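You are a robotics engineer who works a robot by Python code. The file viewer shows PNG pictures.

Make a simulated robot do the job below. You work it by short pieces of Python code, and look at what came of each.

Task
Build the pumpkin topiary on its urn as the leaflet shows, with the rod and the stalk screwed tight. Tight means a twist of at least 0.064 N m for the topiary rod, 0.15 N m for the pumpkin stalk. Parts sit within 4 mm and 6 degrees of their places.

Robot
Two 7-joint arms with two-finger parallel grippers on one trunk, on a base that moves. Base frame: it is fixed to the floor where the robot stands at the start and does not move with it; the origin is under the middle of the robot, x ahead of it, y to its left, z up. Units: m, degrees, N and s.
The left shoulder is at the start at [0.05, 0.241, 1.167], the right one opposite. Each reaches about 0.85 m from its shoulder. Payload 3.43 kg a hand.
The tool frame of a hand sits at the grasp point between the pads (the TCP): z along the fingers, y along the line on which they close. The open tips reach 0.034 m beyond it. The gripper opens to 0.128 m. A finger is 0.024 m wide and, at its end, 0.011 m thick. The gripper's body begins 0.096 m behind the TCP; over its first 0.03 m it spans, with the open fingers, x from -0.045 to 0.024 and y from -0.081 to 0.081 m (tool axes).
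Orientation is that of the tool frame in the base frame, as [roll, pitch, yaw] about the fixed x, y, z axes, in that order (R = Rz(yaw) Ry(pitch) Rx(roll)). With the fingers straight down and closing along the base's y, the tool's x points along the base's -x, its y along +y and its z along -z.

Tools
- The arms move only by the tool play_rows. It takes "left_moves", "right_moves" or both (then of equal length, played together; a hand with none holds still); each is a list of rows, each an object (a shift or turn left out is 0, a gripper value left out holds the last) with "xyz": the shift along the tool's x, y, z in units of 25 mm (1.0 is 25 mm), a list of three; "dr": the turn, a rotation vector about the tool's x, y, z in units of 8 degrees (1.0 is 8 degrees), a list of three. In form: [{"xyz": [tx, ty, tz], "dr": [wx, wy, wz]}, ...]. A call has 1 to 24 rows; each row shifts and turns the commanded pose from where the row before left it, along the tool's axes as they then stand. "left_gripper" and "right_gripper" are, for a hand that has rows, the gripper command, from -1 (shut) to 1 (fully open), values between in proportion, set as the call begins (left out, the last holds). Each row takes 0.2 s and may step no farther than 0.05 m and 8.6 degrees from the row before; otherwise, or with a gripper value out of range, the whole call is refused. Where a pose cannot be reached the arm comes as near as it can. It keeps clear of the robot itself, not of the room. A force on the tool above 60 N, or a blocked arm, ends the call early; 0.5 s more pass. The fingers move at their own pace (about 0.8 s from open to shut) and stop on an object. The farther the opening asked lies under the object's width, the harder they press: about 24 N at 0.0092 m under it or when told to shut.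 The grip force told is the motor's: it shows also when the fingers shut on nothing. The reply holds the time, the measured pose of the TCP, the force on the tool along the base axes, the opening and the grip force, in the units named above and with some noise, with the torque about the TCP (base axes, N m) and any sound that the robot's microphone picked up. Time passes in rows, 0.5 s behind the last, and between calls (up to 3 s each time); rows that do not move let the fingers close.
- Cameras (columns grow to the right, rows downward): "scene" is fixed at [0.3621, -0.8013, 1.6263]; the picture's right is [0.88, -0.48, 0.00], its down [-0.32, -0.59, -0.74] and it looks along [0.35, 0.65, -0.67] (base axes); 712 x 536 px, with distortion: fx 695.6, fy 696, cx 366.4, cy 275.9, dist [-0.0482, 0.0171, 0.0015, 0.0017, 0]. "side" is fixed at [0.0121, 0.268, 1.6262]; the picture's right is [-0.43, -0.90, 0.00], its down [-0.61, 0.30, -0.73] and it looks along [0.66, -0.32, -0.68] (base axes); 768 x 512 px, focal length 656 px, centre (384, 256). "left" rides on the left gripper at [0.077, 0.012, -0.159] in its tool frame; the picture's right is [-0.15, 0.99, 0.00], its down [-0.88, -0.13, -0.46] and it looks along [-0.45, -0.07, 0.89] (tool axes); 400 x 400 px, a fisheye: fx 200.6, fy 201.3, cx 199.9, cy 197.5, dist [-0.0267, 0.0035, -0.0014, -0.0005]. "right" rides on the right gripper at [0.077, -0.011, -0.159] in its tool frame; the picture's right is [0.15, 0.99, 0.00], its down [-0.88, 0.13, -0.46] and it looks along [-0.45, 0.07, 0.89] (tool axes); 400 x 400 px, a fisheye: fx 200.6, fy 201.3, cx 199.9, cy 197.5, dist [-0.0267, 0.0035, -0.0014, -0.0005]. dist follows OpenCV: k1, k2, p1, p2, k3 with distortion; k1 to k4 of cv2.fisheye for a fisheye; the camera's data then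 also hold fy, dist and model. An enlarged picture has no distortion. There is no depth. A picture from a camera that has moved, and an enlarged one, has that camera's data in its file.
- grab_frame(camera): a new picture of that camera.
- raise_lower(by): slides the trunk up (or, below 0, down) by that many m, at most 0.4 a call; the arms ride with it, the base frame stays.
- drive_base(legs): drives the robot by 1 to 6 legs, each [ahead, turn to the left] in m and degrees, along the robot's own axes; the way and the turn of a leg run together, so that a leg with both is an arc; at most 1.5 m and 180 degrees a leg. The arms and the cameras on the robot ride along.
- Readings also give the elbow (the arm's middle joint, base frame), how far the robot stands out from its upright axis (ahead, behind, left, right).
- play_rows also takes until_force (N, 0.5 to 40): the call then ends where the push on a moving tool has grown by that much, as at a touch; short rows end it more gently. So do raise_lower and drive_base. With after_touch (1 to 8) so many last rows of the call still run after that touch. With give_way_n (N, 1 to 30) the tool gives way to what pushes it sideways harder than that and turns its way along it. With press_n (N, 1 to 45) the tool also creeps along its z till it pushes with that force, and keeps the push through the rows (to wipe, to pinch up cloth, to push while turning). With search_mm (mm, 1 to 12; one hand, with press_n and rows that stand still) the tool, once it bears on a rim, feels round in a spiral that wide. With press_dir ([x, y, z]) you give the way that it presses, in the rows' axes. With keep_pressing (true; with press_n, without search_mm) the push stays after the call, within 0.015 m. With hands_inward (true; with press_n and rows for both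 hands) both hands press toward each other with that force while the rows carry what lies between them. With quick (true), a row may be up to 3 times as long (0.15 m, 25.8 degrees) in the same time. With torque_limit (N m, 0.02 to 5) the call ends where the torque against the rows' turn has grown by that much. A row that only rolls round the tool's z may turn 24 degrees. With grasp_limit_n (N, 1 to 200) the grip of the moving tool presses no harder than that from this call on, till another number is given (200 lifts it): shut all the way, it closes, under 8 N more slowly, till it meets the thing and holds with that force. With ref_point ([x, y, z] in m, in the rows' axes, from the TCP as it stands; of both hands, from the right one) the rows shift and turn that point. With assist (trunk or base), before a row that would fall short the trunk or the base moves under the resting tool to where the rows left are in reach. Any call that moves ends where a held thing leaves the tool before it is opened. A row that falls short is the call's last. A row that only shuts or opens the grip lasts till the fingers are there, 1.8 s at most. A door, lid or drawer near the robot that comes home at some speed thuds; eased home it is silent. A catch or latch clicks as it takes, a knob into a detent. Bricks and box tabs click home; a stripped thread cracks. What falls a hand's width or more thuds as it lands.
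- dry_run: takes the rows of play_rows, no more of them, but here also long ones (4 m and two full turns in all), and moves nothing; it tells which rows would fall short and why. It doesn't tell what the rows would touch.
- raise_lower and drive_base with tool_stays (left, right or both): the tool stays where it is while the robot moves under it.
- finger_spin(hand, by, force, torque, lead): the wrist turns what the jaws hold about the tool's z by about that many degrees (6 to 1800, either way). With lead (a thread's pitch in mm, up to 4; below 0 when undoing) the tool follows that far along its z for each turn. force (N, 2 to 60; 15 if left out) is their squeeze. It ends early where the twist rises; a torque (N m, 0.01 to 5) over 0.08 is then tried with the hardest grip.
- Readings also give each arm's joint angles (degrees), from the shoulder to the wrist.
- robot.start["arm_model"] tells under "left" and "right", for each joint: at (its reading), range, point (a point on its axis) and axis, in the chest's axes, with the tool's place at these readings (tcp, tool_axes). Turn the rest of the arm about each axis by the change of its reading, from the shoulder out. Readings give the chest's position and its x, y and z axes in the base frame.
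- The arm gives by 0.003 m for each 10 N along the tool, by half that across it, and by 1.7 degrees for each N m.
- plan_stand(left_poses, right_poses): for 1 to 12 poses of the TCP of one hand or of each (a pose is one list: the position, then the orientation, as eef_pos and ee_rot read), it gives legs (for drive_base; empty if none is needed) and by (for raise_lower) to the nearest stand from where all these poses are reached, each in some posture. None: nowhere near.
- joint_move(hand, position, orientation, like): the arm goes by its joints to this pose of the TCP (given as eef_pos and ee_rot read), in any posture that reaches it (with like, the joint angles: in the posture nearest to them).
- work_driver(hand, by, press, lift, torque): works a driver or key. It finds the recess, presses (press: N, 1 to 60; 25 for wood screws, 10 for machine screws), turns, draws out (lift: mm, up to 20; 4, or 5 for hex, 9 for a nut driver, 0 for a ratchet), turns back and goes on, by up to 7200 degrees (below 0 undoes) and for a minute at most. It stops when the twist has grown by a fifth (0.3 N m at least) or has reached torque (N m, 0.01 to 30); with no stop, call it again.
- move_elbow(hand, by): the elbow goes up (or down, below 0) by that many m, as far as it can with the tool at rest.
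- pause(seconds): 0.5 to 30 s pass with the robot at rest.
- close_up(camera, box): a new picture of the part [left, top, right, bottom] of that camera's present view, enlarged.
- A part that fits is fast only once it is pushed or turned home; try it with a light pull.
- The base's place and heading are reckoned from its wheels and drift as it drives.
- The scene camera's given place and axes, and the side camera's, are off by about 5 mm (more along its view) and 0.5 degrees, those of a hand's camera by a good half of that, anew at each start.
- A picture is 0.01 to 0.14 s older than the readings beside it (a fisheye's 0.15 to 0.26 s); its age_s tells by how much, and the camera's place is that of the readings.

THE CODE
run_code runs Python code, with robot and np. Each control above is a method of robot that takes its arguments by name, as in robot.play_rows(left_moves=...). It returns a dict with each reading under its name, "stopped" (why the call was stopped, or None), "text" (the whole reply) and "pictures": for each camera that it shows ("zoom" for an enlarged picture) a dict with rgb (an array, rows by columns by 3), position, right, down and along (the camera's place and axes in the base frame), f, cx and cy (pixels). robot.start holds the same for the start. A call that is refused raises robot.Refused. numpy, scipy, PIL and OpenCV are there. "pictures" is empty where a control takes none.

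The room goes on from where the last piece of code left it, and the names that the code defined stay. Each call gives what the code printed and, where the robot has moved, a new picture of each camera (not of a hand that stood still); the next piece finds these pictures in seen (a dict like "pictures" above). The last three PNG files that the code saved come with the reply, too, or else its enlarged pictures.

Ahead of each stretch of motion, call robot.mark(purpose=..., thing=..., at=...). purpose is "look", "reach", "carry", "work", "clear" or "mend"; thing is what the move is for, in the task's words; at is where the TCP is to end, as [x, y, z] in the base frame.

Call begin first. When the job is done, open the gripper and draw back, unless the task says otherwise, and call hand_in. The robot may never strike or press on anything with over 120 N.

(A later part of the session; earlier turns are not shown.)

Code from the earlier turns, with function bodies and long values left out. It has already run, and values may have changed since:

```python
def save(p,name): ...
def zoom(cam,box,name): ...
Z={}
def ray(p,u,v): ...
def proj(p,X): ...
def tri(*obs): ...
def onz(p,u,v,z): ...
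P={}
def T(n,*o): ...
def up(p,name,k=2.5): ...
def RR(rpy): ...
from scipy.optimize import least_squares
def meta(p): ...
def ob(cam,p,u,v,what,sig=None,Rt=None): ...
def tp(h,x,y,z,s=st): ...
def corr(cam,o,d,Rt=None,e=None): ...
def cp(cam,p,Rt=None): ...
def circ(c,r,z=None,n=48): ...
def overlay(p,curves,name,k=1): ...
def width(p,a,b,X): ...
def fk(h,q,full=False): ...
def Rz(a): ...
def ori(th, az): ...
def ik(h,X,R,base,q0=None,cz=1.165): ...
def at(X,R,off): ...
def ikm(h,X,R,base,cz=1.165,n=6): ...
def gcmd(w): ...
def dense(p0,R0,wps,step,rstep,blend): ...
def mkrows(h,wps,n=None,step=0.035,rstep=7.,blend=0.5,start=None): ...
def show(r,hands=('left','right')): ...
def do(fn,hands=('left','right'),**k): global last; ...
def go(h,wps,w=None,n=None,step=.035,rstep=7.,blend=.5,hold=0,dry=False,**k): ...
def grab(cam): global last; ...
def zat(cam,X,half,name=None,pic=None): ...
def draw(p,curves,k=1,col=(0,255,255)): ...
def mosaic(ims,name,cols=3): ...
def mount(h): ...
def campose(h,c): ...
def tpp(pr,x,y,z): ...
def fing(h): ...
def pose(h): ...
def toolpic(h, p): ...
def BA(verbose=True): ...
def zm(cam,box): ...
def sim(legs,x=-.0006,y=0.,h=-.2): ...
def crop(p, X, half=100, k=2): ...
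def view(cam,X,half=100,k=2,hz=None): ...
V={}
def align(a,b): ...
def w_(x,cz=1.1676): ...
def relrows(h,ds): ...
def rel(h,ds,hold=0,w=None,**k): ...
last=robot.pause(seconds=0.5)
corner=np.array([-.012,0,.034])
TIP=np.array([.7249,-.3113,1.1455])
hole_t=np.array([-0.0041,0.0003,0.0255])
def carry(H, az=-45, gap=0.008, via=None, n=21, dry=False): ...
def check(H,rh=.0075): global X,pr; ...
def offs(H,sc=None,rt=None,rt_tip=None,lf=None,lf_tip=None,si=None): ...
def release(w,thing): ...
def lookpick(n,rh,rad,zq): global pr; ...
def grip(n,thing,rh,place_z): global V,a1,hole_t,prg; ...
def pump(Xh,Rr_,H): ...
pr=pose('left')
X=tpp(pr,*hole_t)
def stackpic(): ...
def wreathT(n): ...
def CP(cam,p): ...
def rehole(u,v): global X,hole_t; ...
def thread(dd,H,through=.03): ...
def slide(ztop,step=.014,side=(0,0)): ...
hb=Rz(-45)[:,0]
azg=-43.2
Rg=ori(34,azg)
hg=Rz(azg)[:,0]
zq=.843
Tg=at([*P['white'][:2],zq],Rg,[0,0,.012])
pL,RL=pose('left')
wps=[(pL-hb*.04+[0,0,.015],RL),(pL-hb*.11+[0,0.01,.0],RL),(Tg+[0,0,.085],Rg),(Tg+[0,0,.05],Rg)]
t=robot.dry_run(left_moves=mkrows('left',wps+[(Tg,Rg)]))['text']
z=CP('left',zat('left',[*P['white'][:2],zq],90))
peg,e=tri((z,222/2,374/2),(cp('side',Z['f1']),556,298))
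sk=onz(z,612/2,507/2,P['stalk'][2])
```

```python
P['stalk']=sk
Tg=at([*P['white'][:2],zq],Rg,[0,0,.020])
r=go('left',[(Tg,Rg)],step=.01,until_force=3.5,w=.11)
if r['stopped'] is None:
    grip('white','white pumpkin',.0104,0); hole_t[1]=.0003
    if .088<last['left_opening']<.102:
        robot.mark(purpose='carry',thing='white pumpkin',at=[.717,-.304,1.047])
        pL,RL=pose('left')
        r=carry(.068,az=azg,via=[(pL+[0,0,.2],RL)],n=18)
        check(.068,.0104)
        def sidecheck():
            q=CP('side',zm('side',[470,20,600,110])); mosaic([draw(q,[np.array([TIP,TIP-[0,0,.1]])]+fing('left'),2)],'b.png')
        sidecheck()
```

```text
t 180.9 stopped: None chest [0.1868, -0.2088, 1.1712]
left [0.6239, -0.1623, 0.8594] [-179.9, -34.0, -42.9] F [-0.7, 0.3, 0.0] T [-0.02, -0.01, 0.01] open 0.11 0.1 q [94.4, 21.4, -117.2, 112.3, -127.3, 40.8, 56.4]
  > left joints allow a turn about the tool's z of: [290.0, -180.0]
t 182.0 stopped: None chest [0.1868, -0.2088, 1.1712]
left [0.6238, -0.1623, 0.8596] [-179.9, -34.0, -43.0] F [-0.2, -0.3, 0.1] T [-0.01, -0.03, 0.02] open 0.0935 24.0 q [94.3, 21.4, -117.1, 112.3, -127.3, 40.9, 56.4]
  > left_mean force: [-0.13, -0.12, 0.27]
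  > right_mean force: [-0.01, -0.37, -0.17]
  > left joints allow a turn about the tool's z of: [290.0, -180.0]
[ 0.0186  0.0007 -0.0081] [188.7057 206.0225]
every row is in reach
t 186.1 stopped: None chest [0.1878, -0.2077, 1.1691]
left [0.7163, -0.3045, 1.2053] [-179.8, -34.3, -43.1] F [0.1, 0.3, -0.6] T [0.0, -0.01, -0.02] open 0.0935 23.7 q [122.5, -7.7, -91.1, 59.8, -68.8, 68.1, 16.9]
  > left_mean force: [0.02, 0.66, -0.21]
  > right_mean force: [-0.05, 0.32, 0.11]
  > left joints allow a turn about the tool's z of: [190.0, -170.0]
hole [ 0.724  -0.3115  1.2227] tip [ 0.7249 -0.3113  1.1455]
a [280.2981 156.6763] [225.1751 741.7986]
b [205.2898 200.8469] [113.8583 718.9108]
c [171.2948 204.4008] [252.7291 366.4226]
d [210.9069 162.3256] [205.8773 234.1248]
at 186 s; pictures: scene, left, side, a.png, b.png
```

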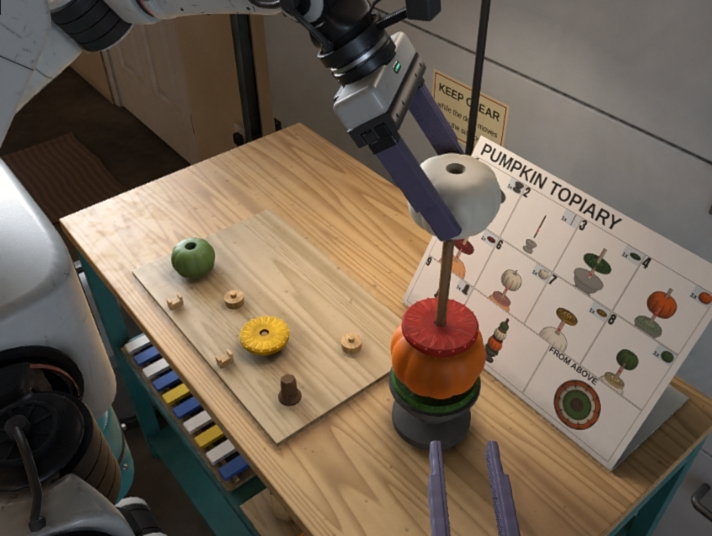

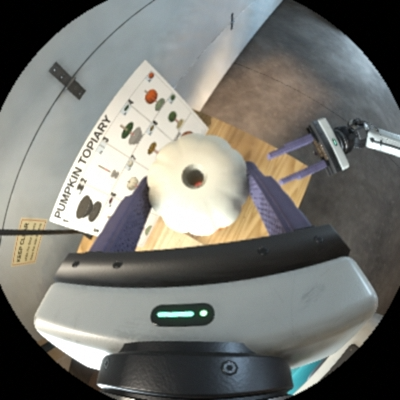

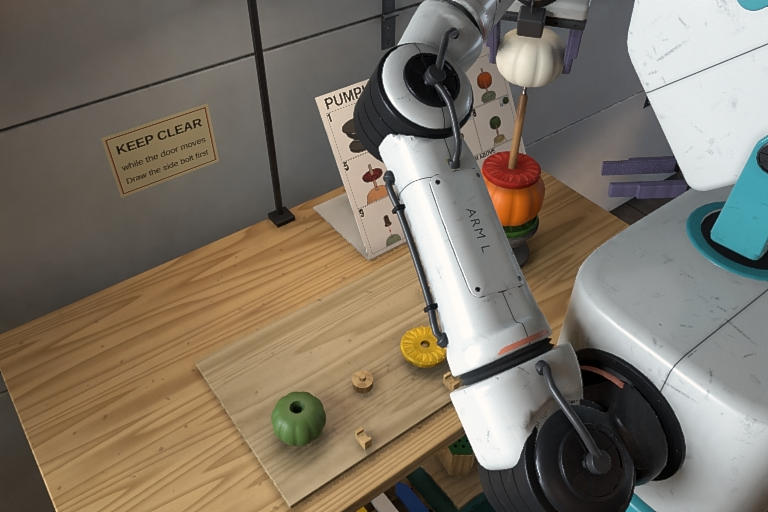

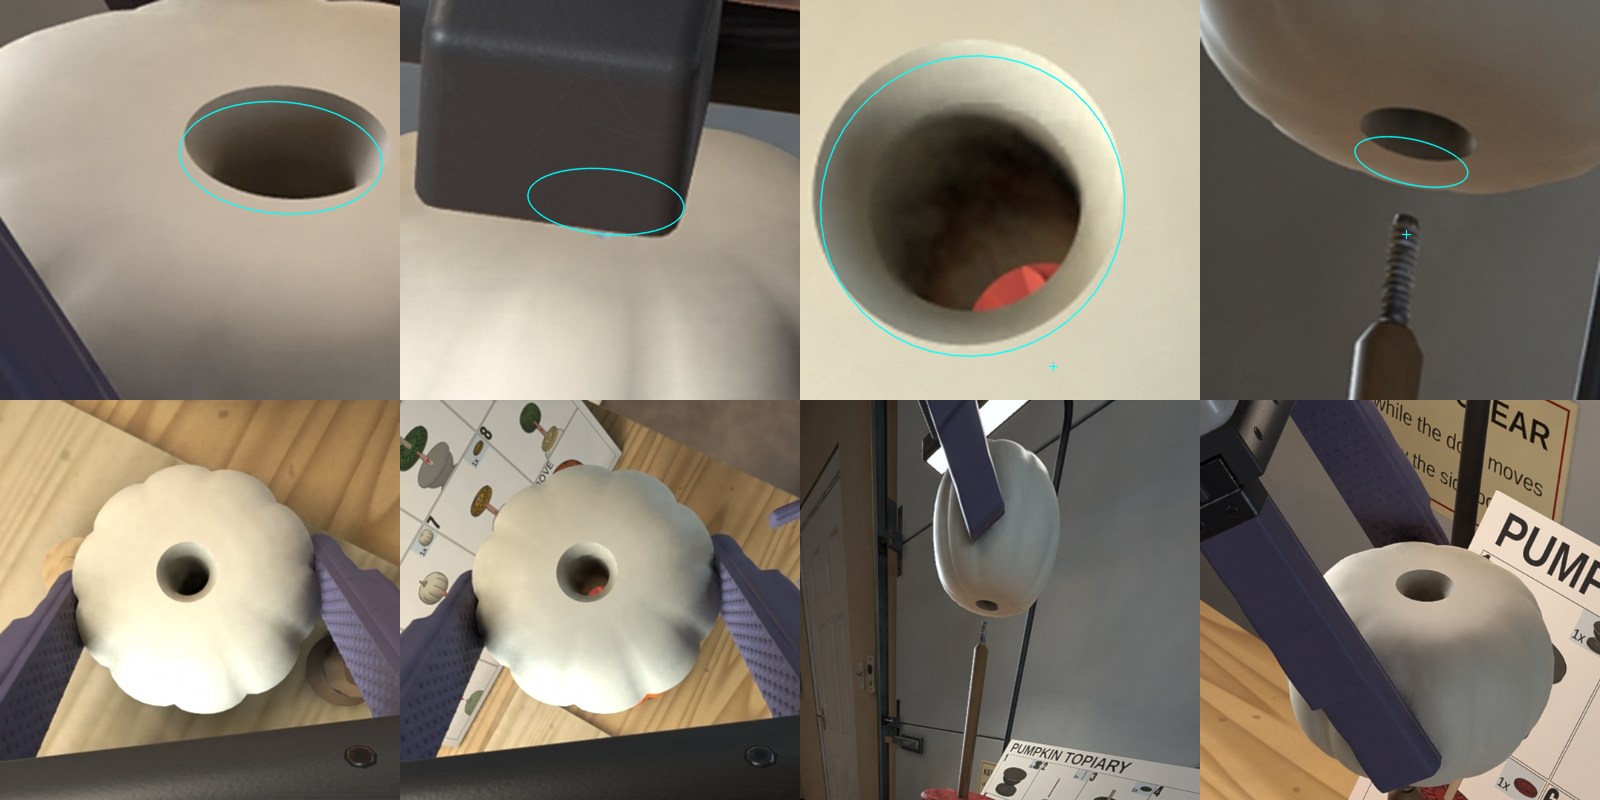

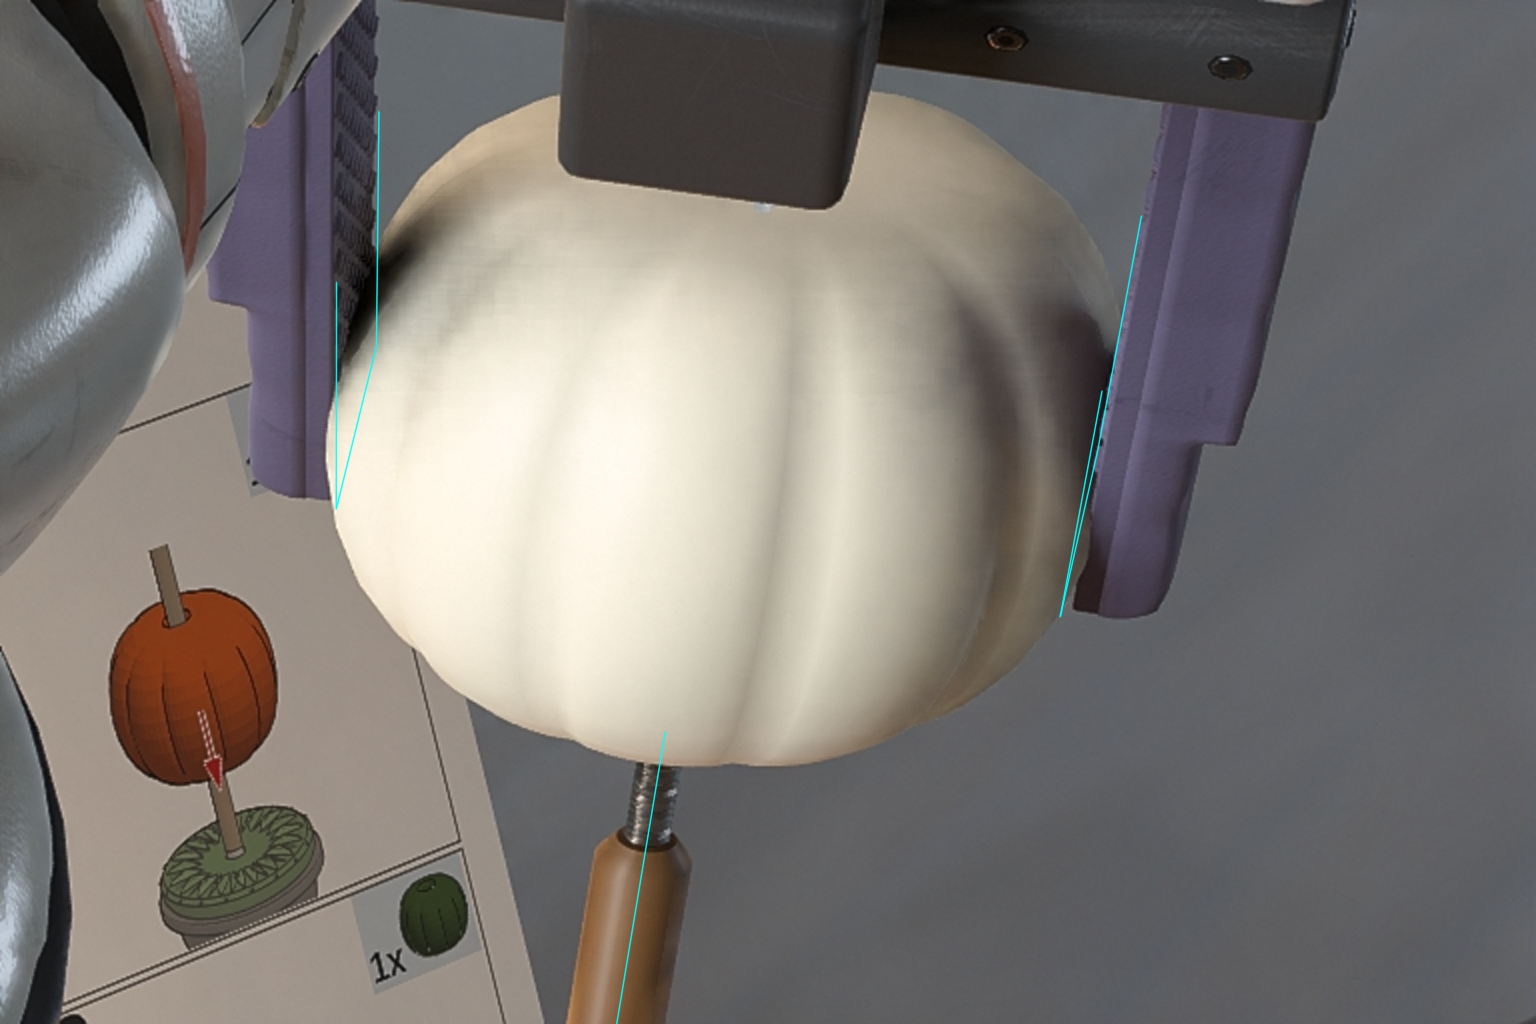

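```python
def offs2(H,sc,rt,rt_tip,side_px,zg=.02):
    l_=-pr[1][:,1]; lat=(tpp(pr,0,0,zg)-TIP)[:2]@l_[:2]-side_px/8000
    def res(Xh):
        def rr(q,uv,Y,sg,off=np.zeros(2)):
            o,d=ray(q,*(np.array(uv)-off)); v=Y-o; return list((v-d*(v@d))/sg)
        return rr(V['a'],sc,Xh[:3],.0005)+rr(V['d'],rt,Xh[:3]-[0,0,Xh[3]],.0005,np.array(rt_tip)-proj(V['d'],TIP))+[((Xh[:3]-TIP)[:2]@l_[:2]-lat)/.0003,(Xh[3]-H)/.002]
    s=least_squares(res,np.r_[X,H],x_scale=.001); print('hole - tip',s.x[:3]-TIP,'H',s.x[3],'reckoned',X-TIP,np.round(s.fun,1)); return s.x[:3]-TIP
dd=offs2(.068,(284,142),(218,134),(205,220),5)
if np.linalg.norm(dd[:2])<.003: r=thread(dd,.068,through=.02)
```

```text
hole - tip [-0.0006 -0.0008  0.0792] H 0.06810416576780837 reckoned [-0.0009 -0.0002  0.0772] [ 0.7 -0.6 -0.  -0.9  0.4  0.   0.1  0.1]
t 190.9 stopped: None chest [0.1879, -0.2079, 1.169]
left [0.7155, -0.3029, 1.1014] [-179.8, -34.3, -43.2] F [-0.1, -0.7, 0.0] T [0.02, -0.01, -0.02] open 0.0935 23.7 q [116.4, -4.5, -99.7, 73.4, -75.5, 55.4, 25.3]
  > left_mean force: [0.05, -1.16, -0.77]
  > right_mean force: [-0.19, -0.36, -0.16]
  > left joints allow a turn about the tool's z of: [190.0, -160.0]
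[ 0.723  -0.3101  1.1188]
at 191 s; pictures: scene, left, side, b.png
```

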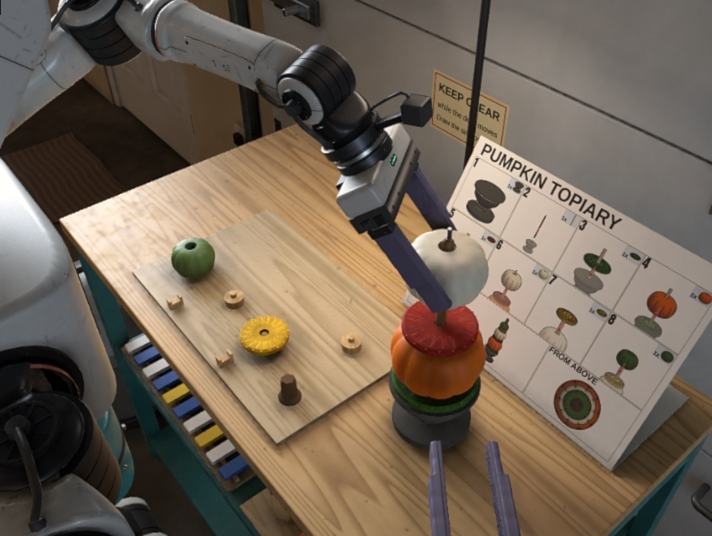

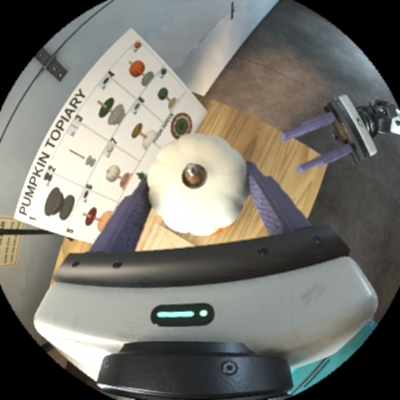

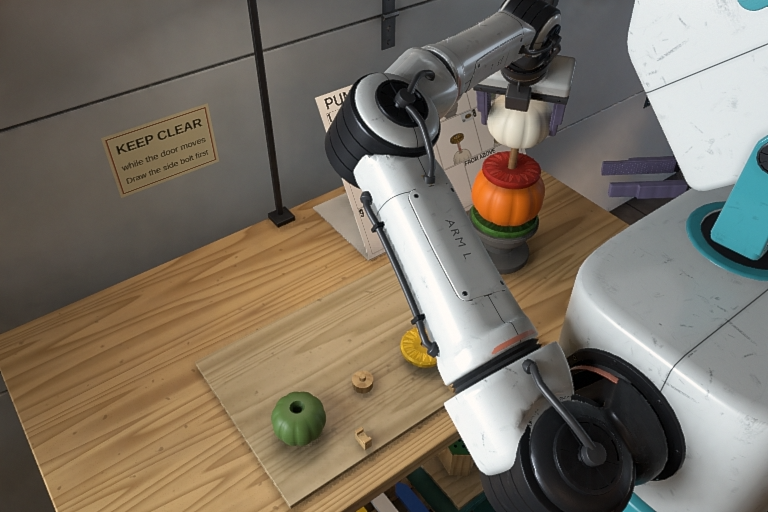

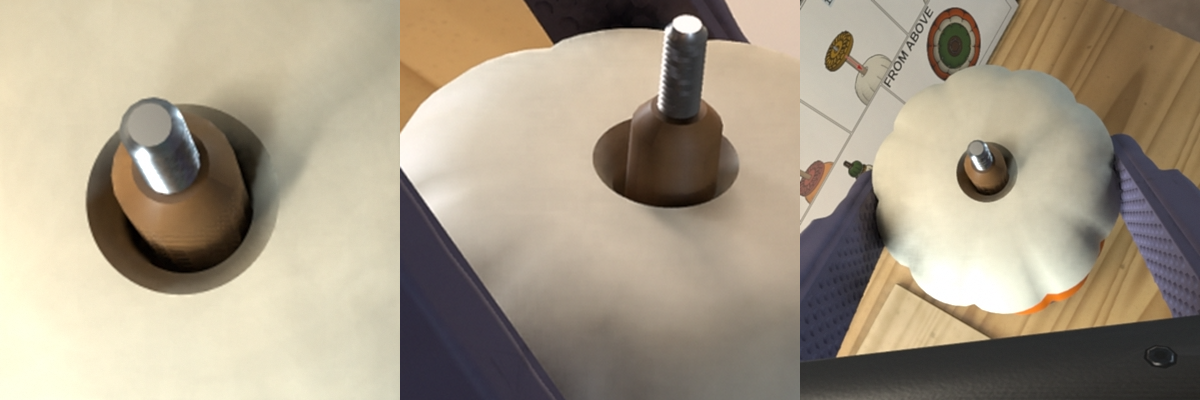

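```python
r=slide(1.0625,step=.012,side=(.0005,-.0007))
zz=tpp(pose('left'),*hole_t)[2]
if r['stopped'] and abs(zz-1.0625)<.004:
    r=release(.112,'white pumpkin')
    hb=hg.copy()
    P['yel'][:2]+=[-.001,.0028]
    def wreathT(n): return np.array([*P[n][:2],P[n][2]-.012-.0035])-hg*.001-Rg@corner
    Tg=wreathT('yel')
    pL,RL=pose('left')
    wps=[(pL-hb*.07+[0,0,.012],RL),(pL-hb*.13+[0,.02,-.01],RL),(Tg+[0,0,.08],Rg),(Tg+[0,0,.035],Rg)]
    t=robot.dry_run(left_moves=mkrows('left',wps+[(Tg,Rg)]))['text'];print(t)
    if 'every row' in t:
        robot.mark(purpose='reach',thing='yellow wreath',at=Tg.tolist())
        r=go('left',wps,hold=2,blend=.5,step=.032)
        lookpick('yel',.0075,.0375,P['yel'][2]-.003)
```

```text
t 192.4 stopped: None chest [0.1879, -0.2077, 1.169]
left [0.7169, -0.3037, 1.0539] [-179.9, -34.3, -43.1] F [0.4, 1.0, -1.3] T [-0.04, 0.01, -0.01] open 0.0935 24.2 q [112.9, -4.8, -103.6, 76.4, -80.0, 50.2, 29.0]
  > left joints allow a turn about the tool's z of: [200.0, -150.0]
t 193.9 stopped: stopped in row 5 (left hand): the force on the tool changed by as much as was asked; the commanded pose now lies on the row's line, as far along as the tool got chest [0.1878, -0.2077, 1.169]
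left [0.7166, -0.3035, 1.0466] [-179.8, -34.3, -43.1] F [0.6, 0.0, 0.1] T [-0.01, 0.01, 0.0] open 0.0935 24.0 q [112.4, -4.8, -104.1, 76.7, -80.7, 49.6, 29.4]
  > left joints allow a turn about the tool's z of: [200.0, -150.0]
  > stopped in row 5 (left hand): the force on the tool changed by as much as was asked; the commanded pose now lies on the row's line, as far along as the tool got
[ 0.7247 -0.3111  1.0639]
t 194.7 stopped: None chest [0.1878, -0.2077, 1.169]
left [0.7166, -0.3036, 1.0465] [-179.8, -34.3, -43.1] F [-0.5, -0.3, -0.2] T [0.01, 0.04, 0.01] open 0.1124 0.1 q [112.4, -4.8, -104.1, 76.7, -80.7, 49.6, 29.4]
  > left_mean force: [0.33, -0.02, 0.01]
  > right_mean force: [-0.31, 0.11, -0.27]
  > left joints allow a turn about the tool's z of: [200.0, -150.0]
every row is in reach
t 197.8 stopped: None chest [0.1868, -0.208, 1.1702]
left [0.5615, -0.0663, 0.8879] [179.8, -33.7, -43.0] F [0.7, -0.1, 0.3] T [0.0, 0.03, -0.02] open 0.1124 0.2 q [105.4, 42.3, -126.0, 130.9, -127.5, 37.6, 51.9]
  > left_mean force: [0.34, -0.26, -0.06]
  > right_mean force: [0.83, -0.43, -0.01]
  > left joints allow a turn about the tool's z of: [250.0, -140.0]
[ 0.5616 -0.0671  0.8894] [388.7858 392.6875]
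at 198 s; pictures: scene, left, side, a.png
```

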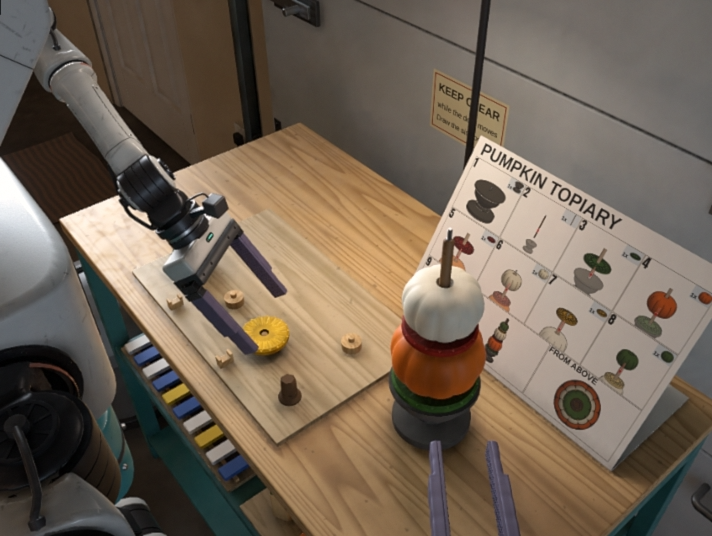

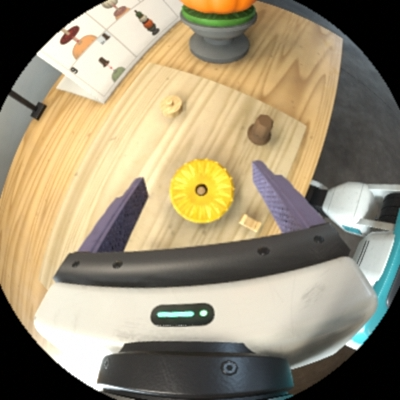

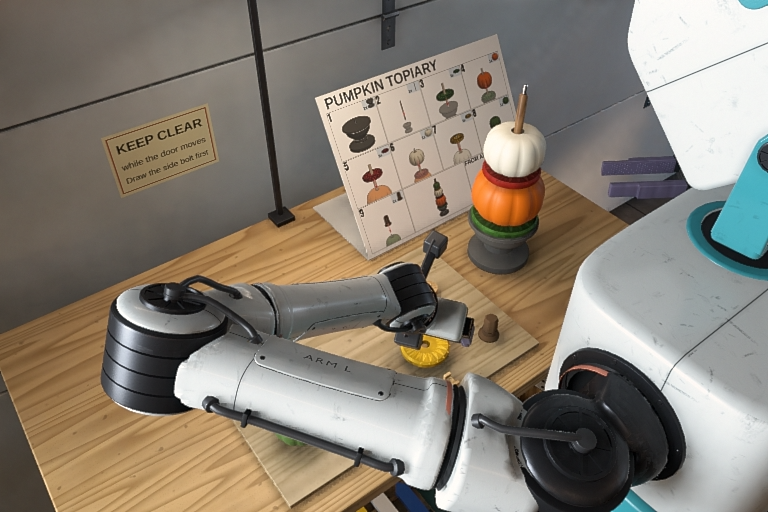

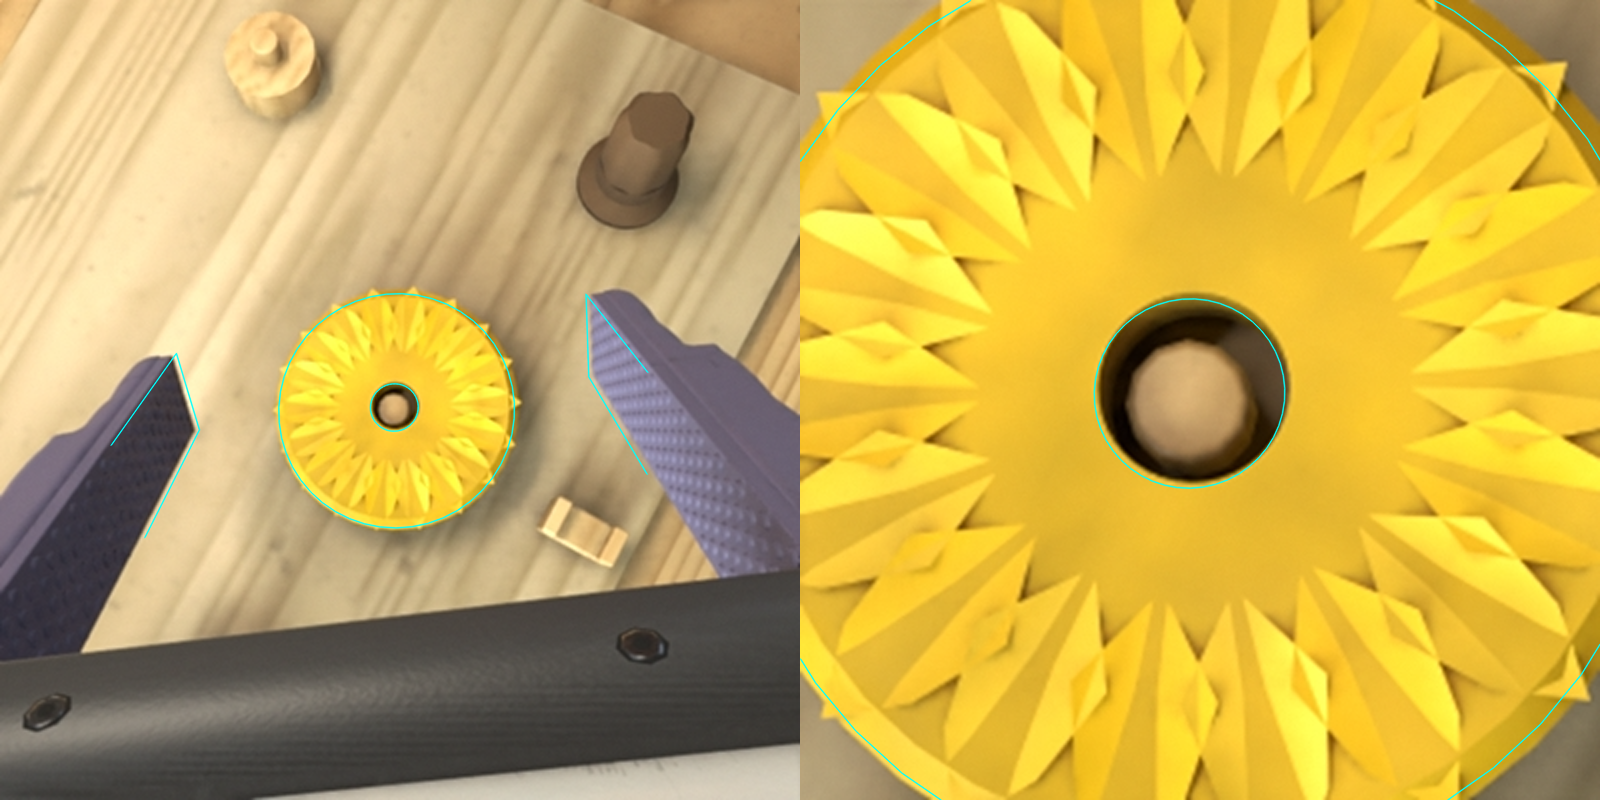

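```python
P['yel']=onz(V['h'],391/2,390/2,P['yel'][2]); print(P['yel'])
Tg=wreathT('yel')
r=go('left',[(Tg,Rg)],step=.01,until_force=3.5,w=.092)
if r['stopped'] is None:
    grip('yel','yellow wreath',.0075,0); hole_t[1]=.0003
    if .068<last['left_opening']<.08:
        robot.mark(purpose='carry',thing='yellow wreath',at=[.718,-.305,1.095])
        pL,RL=pose('left')
        r=carry(.012,az=azg,via=[(pL+[0,0,.07],RL)],n=18)
        check(.012); sidecheck()
```

```text
[ 0.5697 -0.0747  0.8339]
t 199.8 stopped: None chest [0.1877, -0.208, 1.1678]
left [0.5632, -0.0691, 0.8533] [179.8, -33.7, -43.0] F [0.1, 0.3, -0.1] T [0.01, 0.01, -0.02] open 0.0925 0.0 q [96.6, 42.4, -123.6, 128.2, -134.1, 38.8, 52.2]
  > left joints allow a turn about the tool's z of: [260.0, -200.0]
t 201.0 stopped: None chest [0.1877, -0.2079, 1.1678]
left [0.5635, -0.0689, 0.853] [-179.9, -34.1, -43.1] F [0.7, -0.4, 0.3] T [-0.02, 0.0, 0.02] open 0.0714 24.0 q [96.2, 42.7, -123.4, 128.3, -134.9, 38.8, 52.5]
  > left_mean force: [0.06, -0.05, 0.0]
  > right_mean force: [0.0, -0.19, -0.01]
  > left joints allow a turn about the tool's z of: [260.0, -200.0]
[-0.0032  0.0003  0.0211] [193.91   208.1477]
every row is in reach
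t 205.1 stopped: None chest [0.1867, -0.2073, 1.1677]
left [0.7187, -0.3058, 1.1828] [-179.9, -34.1, -43.1] F [0.1, 0.0, -0.7] T [0.01, -0.03, 0.0] open 0.0714 24.4 q [122.5, -7.4, -94.8, 62.2, -67.2, 64.5, 17.6]
  > left_mean force: [0.18, 0.23, -0.46]
  > right_mean force: [0.01, 0.24, -0.32]
  > left joints allow a turn about the tool's z of: [190.0, -170.0]
hole [ 0.7251 -0.3119  1.164 ] tip [ 0.7249 -0.3113  1.1455]
a [275.191  159.0685] [256.4329 290.6719]
b [204.3098 200.8279] [183.7096 310.661 ]
c [182.6508 200.5233] [198.9666 241.0236]
d [213.4285 174.3772] [204.3731 224.4938]
at 205 s; pictures: scene, left, side, a.png, b.png
```

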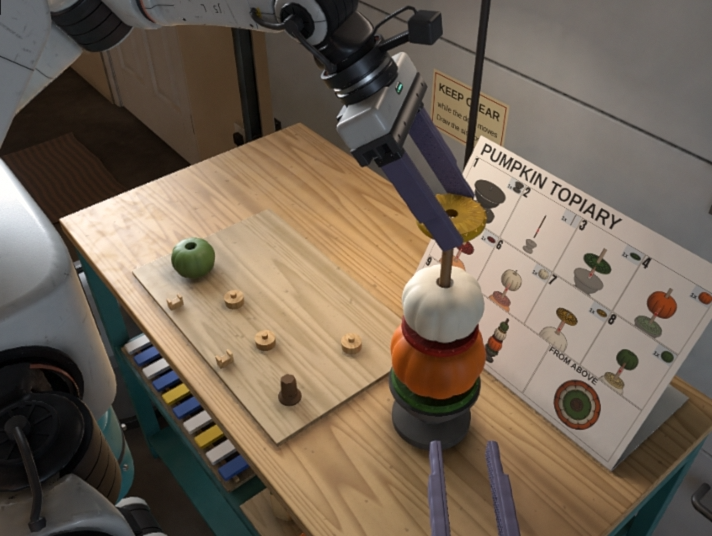

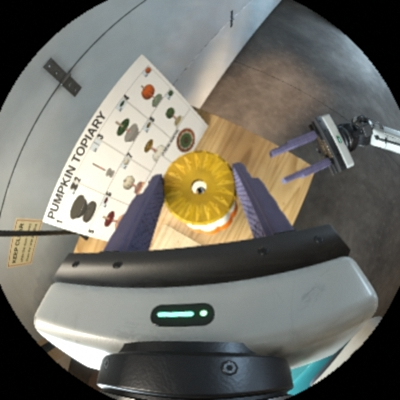

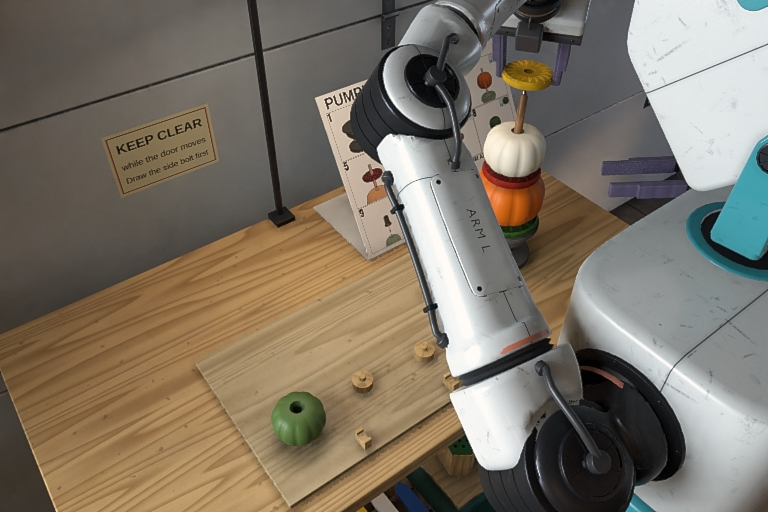

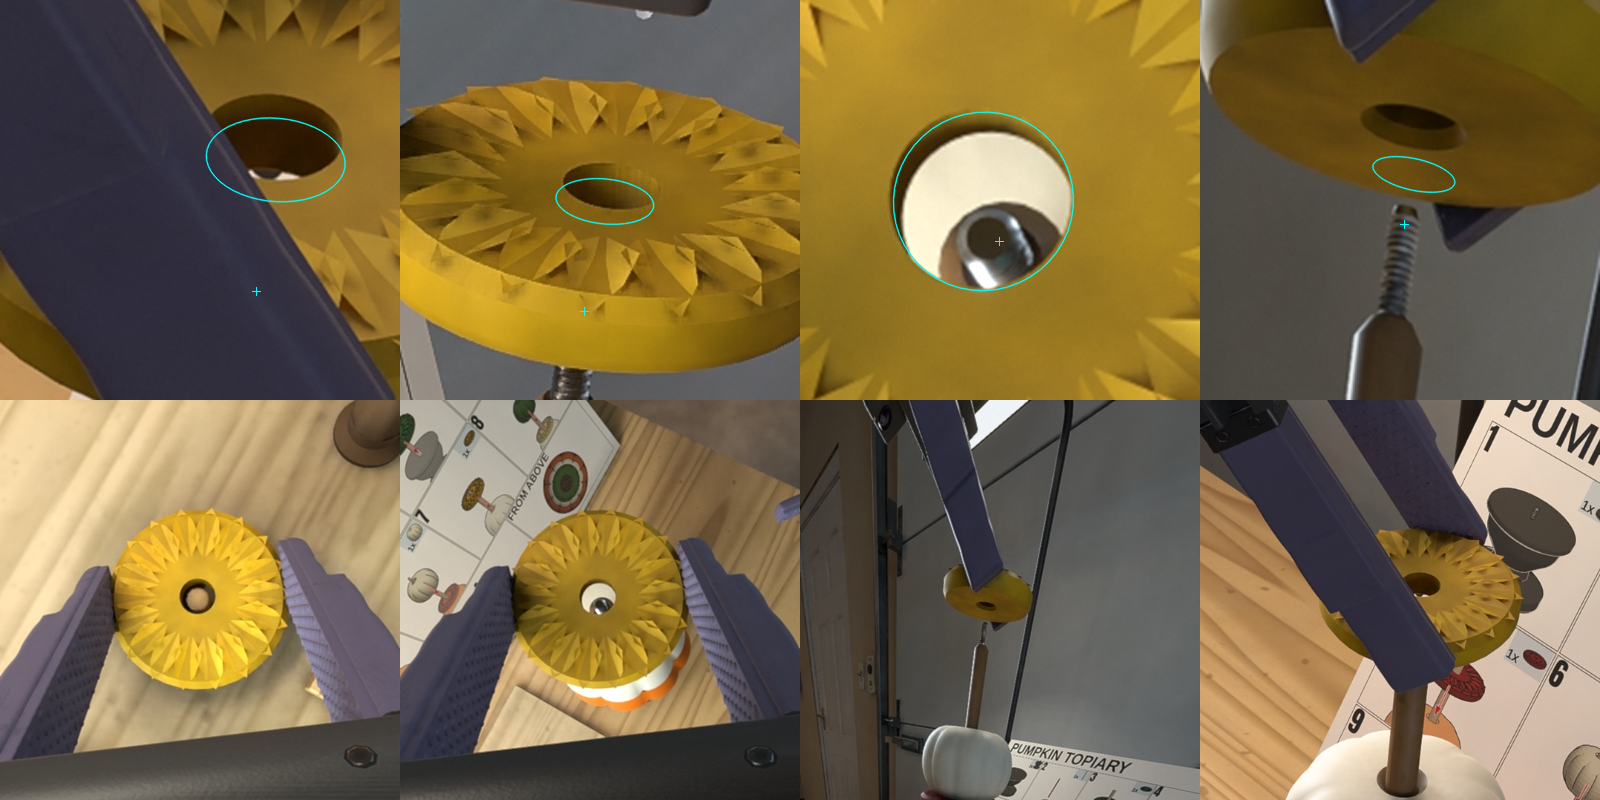

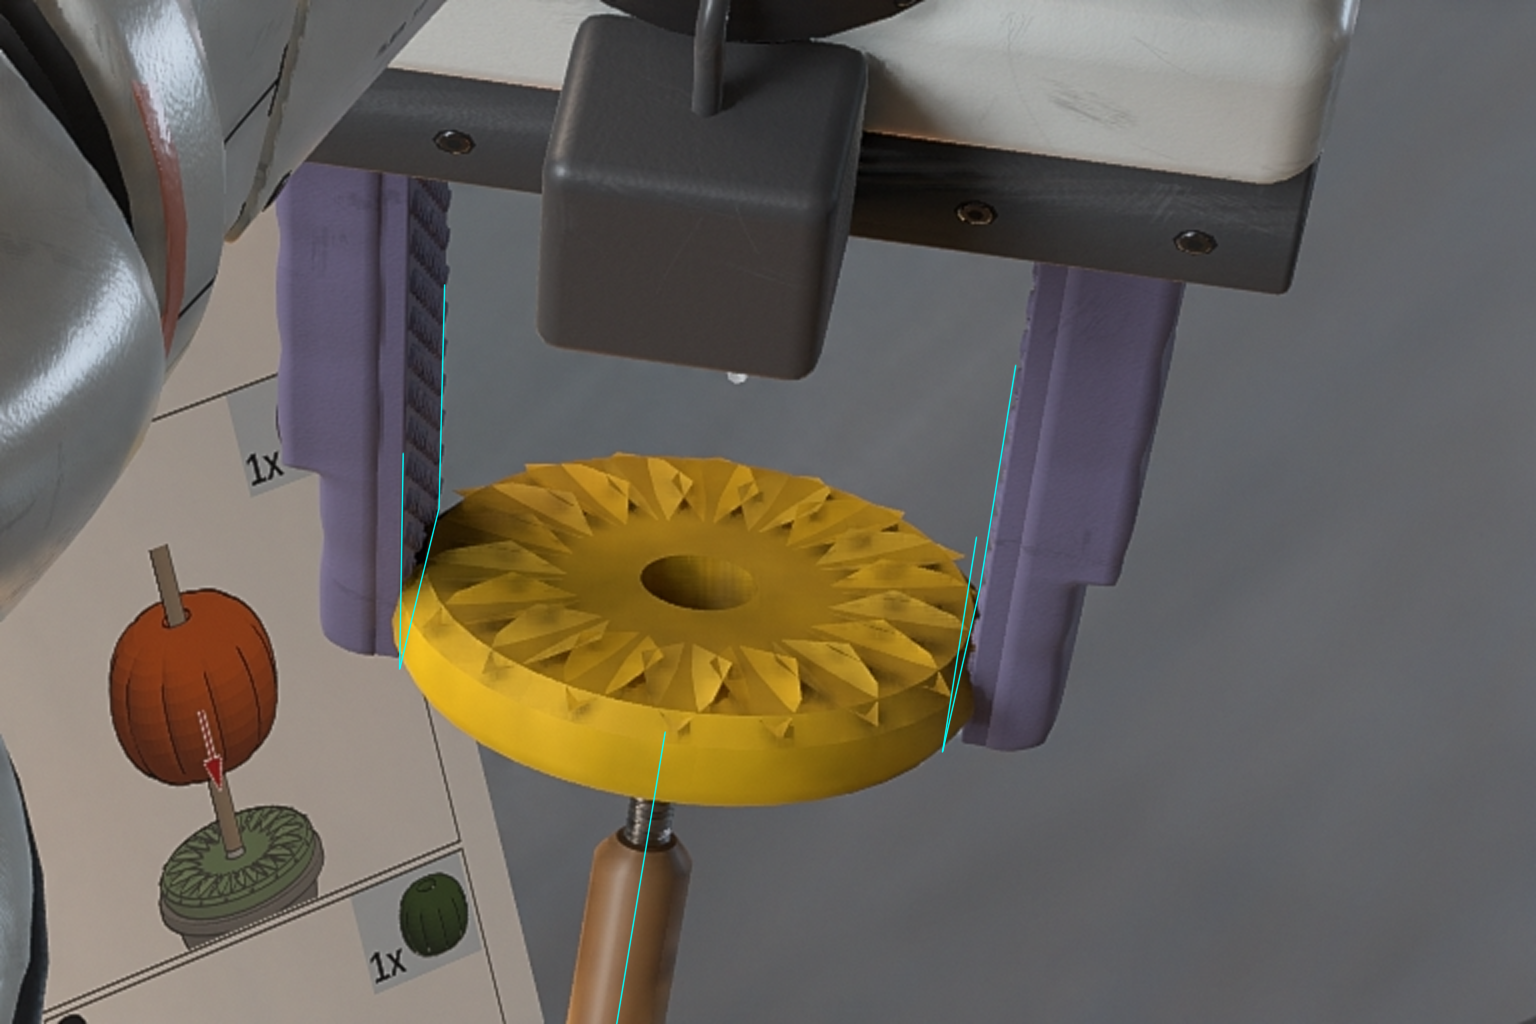

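```python
dd=offs(.012,sc=(274,137),si=(211,186),rt=(214,127),rt_tip=(205,211),lf=(180,199),lf_tip=(187,237))
r=thread(dd,.012)
if r['stopped'] is None:
    r=slide(1.074,step=.012)
    stackpic()
```

```text
hole - tip [-0.0009 -0.0008  0.022 ] reckoned [ 0.0002 -0.0006  0.0185] [-0.7  0.4 -0.2  0.  -0.6  0.7 -0.1  0.4 -1.  -0.7  0.1 -0.1 -0.5 -0.1  1.4]
t 207.9 stopped: None chest [0.1867, -0.2072, 1.1677]
left [0.7185, -0.3042, 1.1308] [-179.9, -34.1, -43.1] F [0.2, -0.4, 0.6] T [0.05, -0.01, 0.0] open 0.0714 24.1 q [118.9, -5.6, -98.6, 69.5, -71.4, 58.0, 22.1]
  > left_mean force: [-0.15, 0.08, -0.27]
  > right_mean force: [-0.31, -0.05, 0.02]
  > left joints allow a turn about the tool's z of: [190.0, -160.0]
[ 0.7255 -0.3107  1.1114]
t 209.1 stopped: None chest [0.1867, -0.2072, 1.1677]
left [0.7187, -0.3041, 1.1006] [-179.9, -34.1, -43.1] F [-0.2, 0.1, -0.5] T [0.01, 0.02, 0.01] open 0.0714 24.0 q [116.9, -5.3, -100.8, 72.2, -73.8, 54.8, 24.3]
  > left joints allow a turn about the tool's z of: [190.0, -160.0]
t 210.8 stopped: stopped in row 6 (left hand): the force on the tool changed by as much as was asked; the commanded pose now lies on the row's line, as far along as the tool got chest [0.1866, -0.2072, 1.1677]
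left [0.7179, -0.305, 1.0941] [-180.0, -34.1, -43.1] F [-0.1, 0.0, 0.6] T [-0.03, 0.01, 0.0] open 0.0714 23.7 q [116.5, -5.3, -101.2, 72.7, -74.4, 54.1, 24.9]
  > left joints allow a turn about the tool's z of: [190.0, -160.0]
  > stopped in row 6 (left hand): the force on the tool changed by as much as was asked; the commanded pose now lies on the row's line, as far along as the tool got
[ 0.7248 -0.3109  1.0753]
at 211 s; pictures: scene, left, side, b.png, a.png
```

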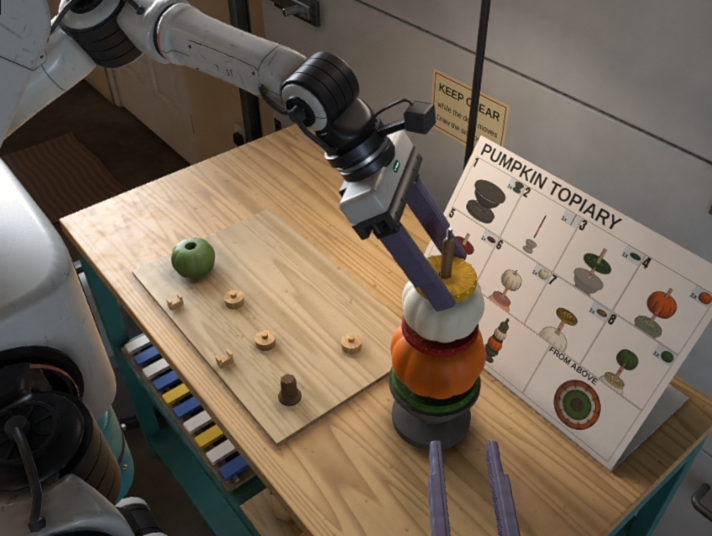

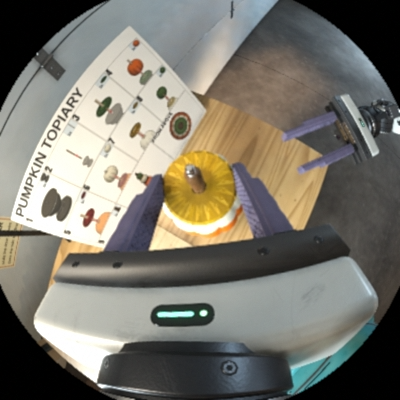

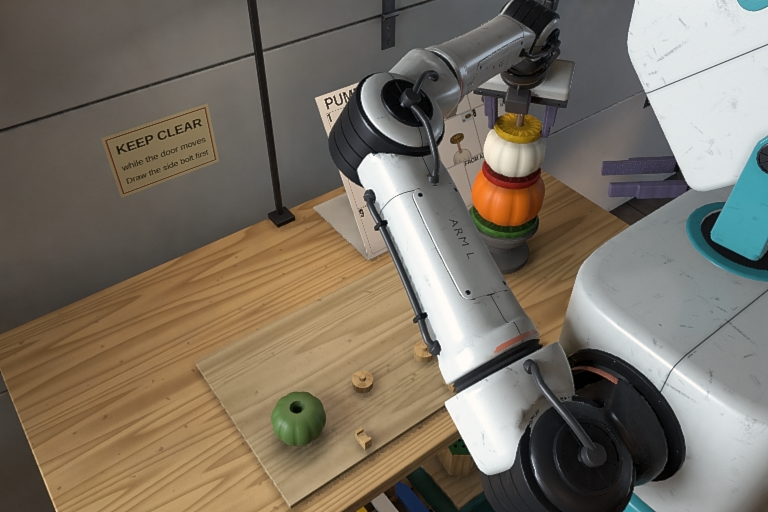

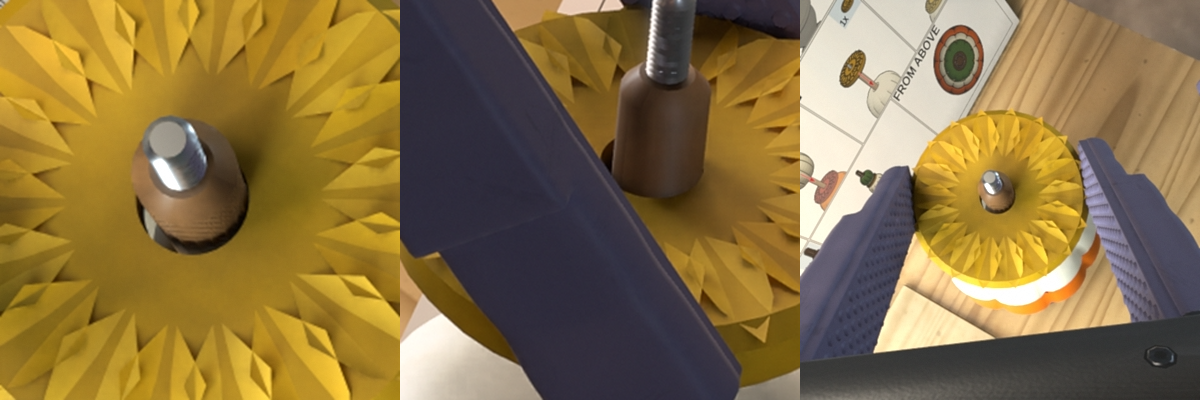

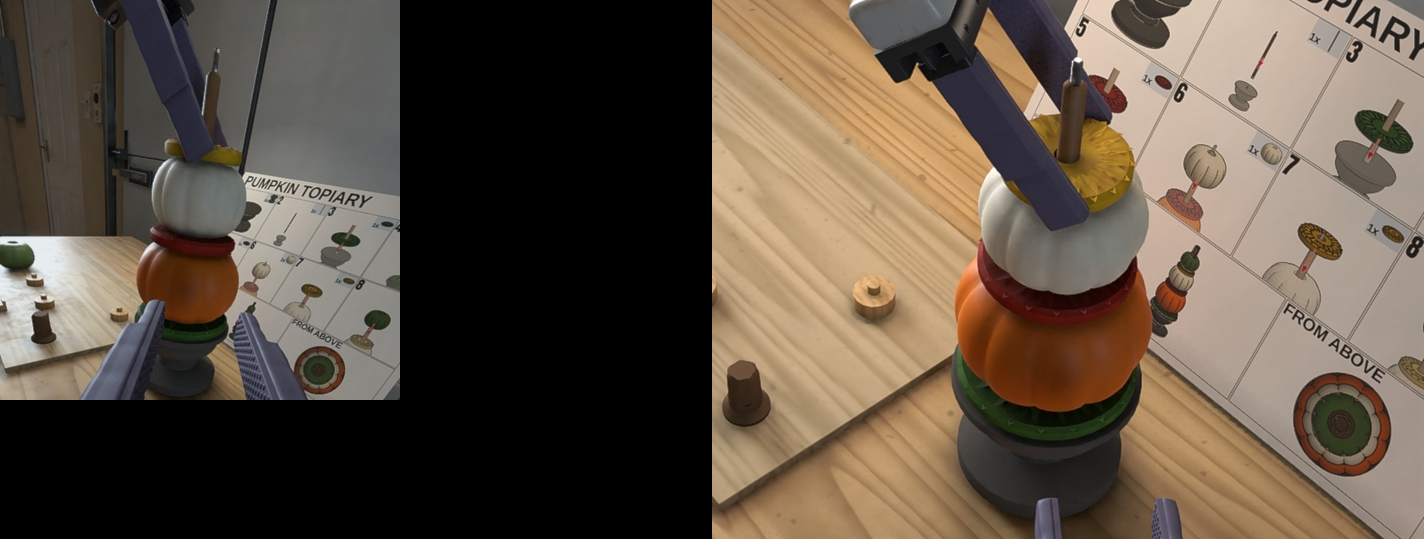

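```python
r=release(.094,'yellow wreath')
P['gp'][:2]+=[-.0005,.002]
zq=.836; Tg=at([*P['gp'][:2],zq],Rg,[0,0,.018])
pL,RL=pose('left')
wps=[(pL-hb*.03+[0,0,.012],RL),(pL-hb*.10+[0,.01,.005],RL),(Tg+[0,-.02,.10],Rg),(Tg+[0,0,.07],Rg),(Tg+[0,0,.045],Rg)]
t=robot.dry_run(left_moves=mkrows('left',wps+[(Tg,Rg)]))['text'];print(t)
if 'every row' in t:
    robot.mark(purpose='reach',thing='green pumpkin',at=Tg.tolist())
    r=go('left',wps,hold=2,blend=.5)
    lookpick('gp',.0104,.0374,zq)
```

```text
t 211.6 stopped: None chest [0.1867, -0.2072, 1.1677]
left [0.7179, -0.305, 1.094] [-180.0, -34.1, -43.1] F [-0.1, 0.4, -0.1] T [0.01, 0.0, 0.01] open 0.0943 0.1 q [116.5, -5.3, -101.3, 72.7, -74.4, 54.1, 24.9]
  > left_mean force: [-0.35, -0.06, 0.4]
  > right_mean force: [0.08, 0.15, 0.11]
  > left joints allow a turn about the tool's z of: [190.0, -160.0]
every row is in reach
t 215.8 stopped: None chest [0.187, -0.2085, 1.1703]
left [0.5188, 0.1565, 0.8961] [-180.0, -34.1, -43.1] F [0.4, -0.1, 0.8] T [0.02, -0.01, -0.01] open 0.0943 0.2 q [108.0, 89.9, -124.1, 123.8, -83.8, 45.1, -27.2]
  > left_mean force: [0.23, 0.2, 0.1]
  > right_mean force: [-0.71, 0.23, -0.28]
  > left joints allow a turn about the tool's z of: [140.0, -200.0]
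[0.5187 0.1569 0.8956] [380.9925 413.6839]
at 216 s; pictures: scene, left, side, a.png
```

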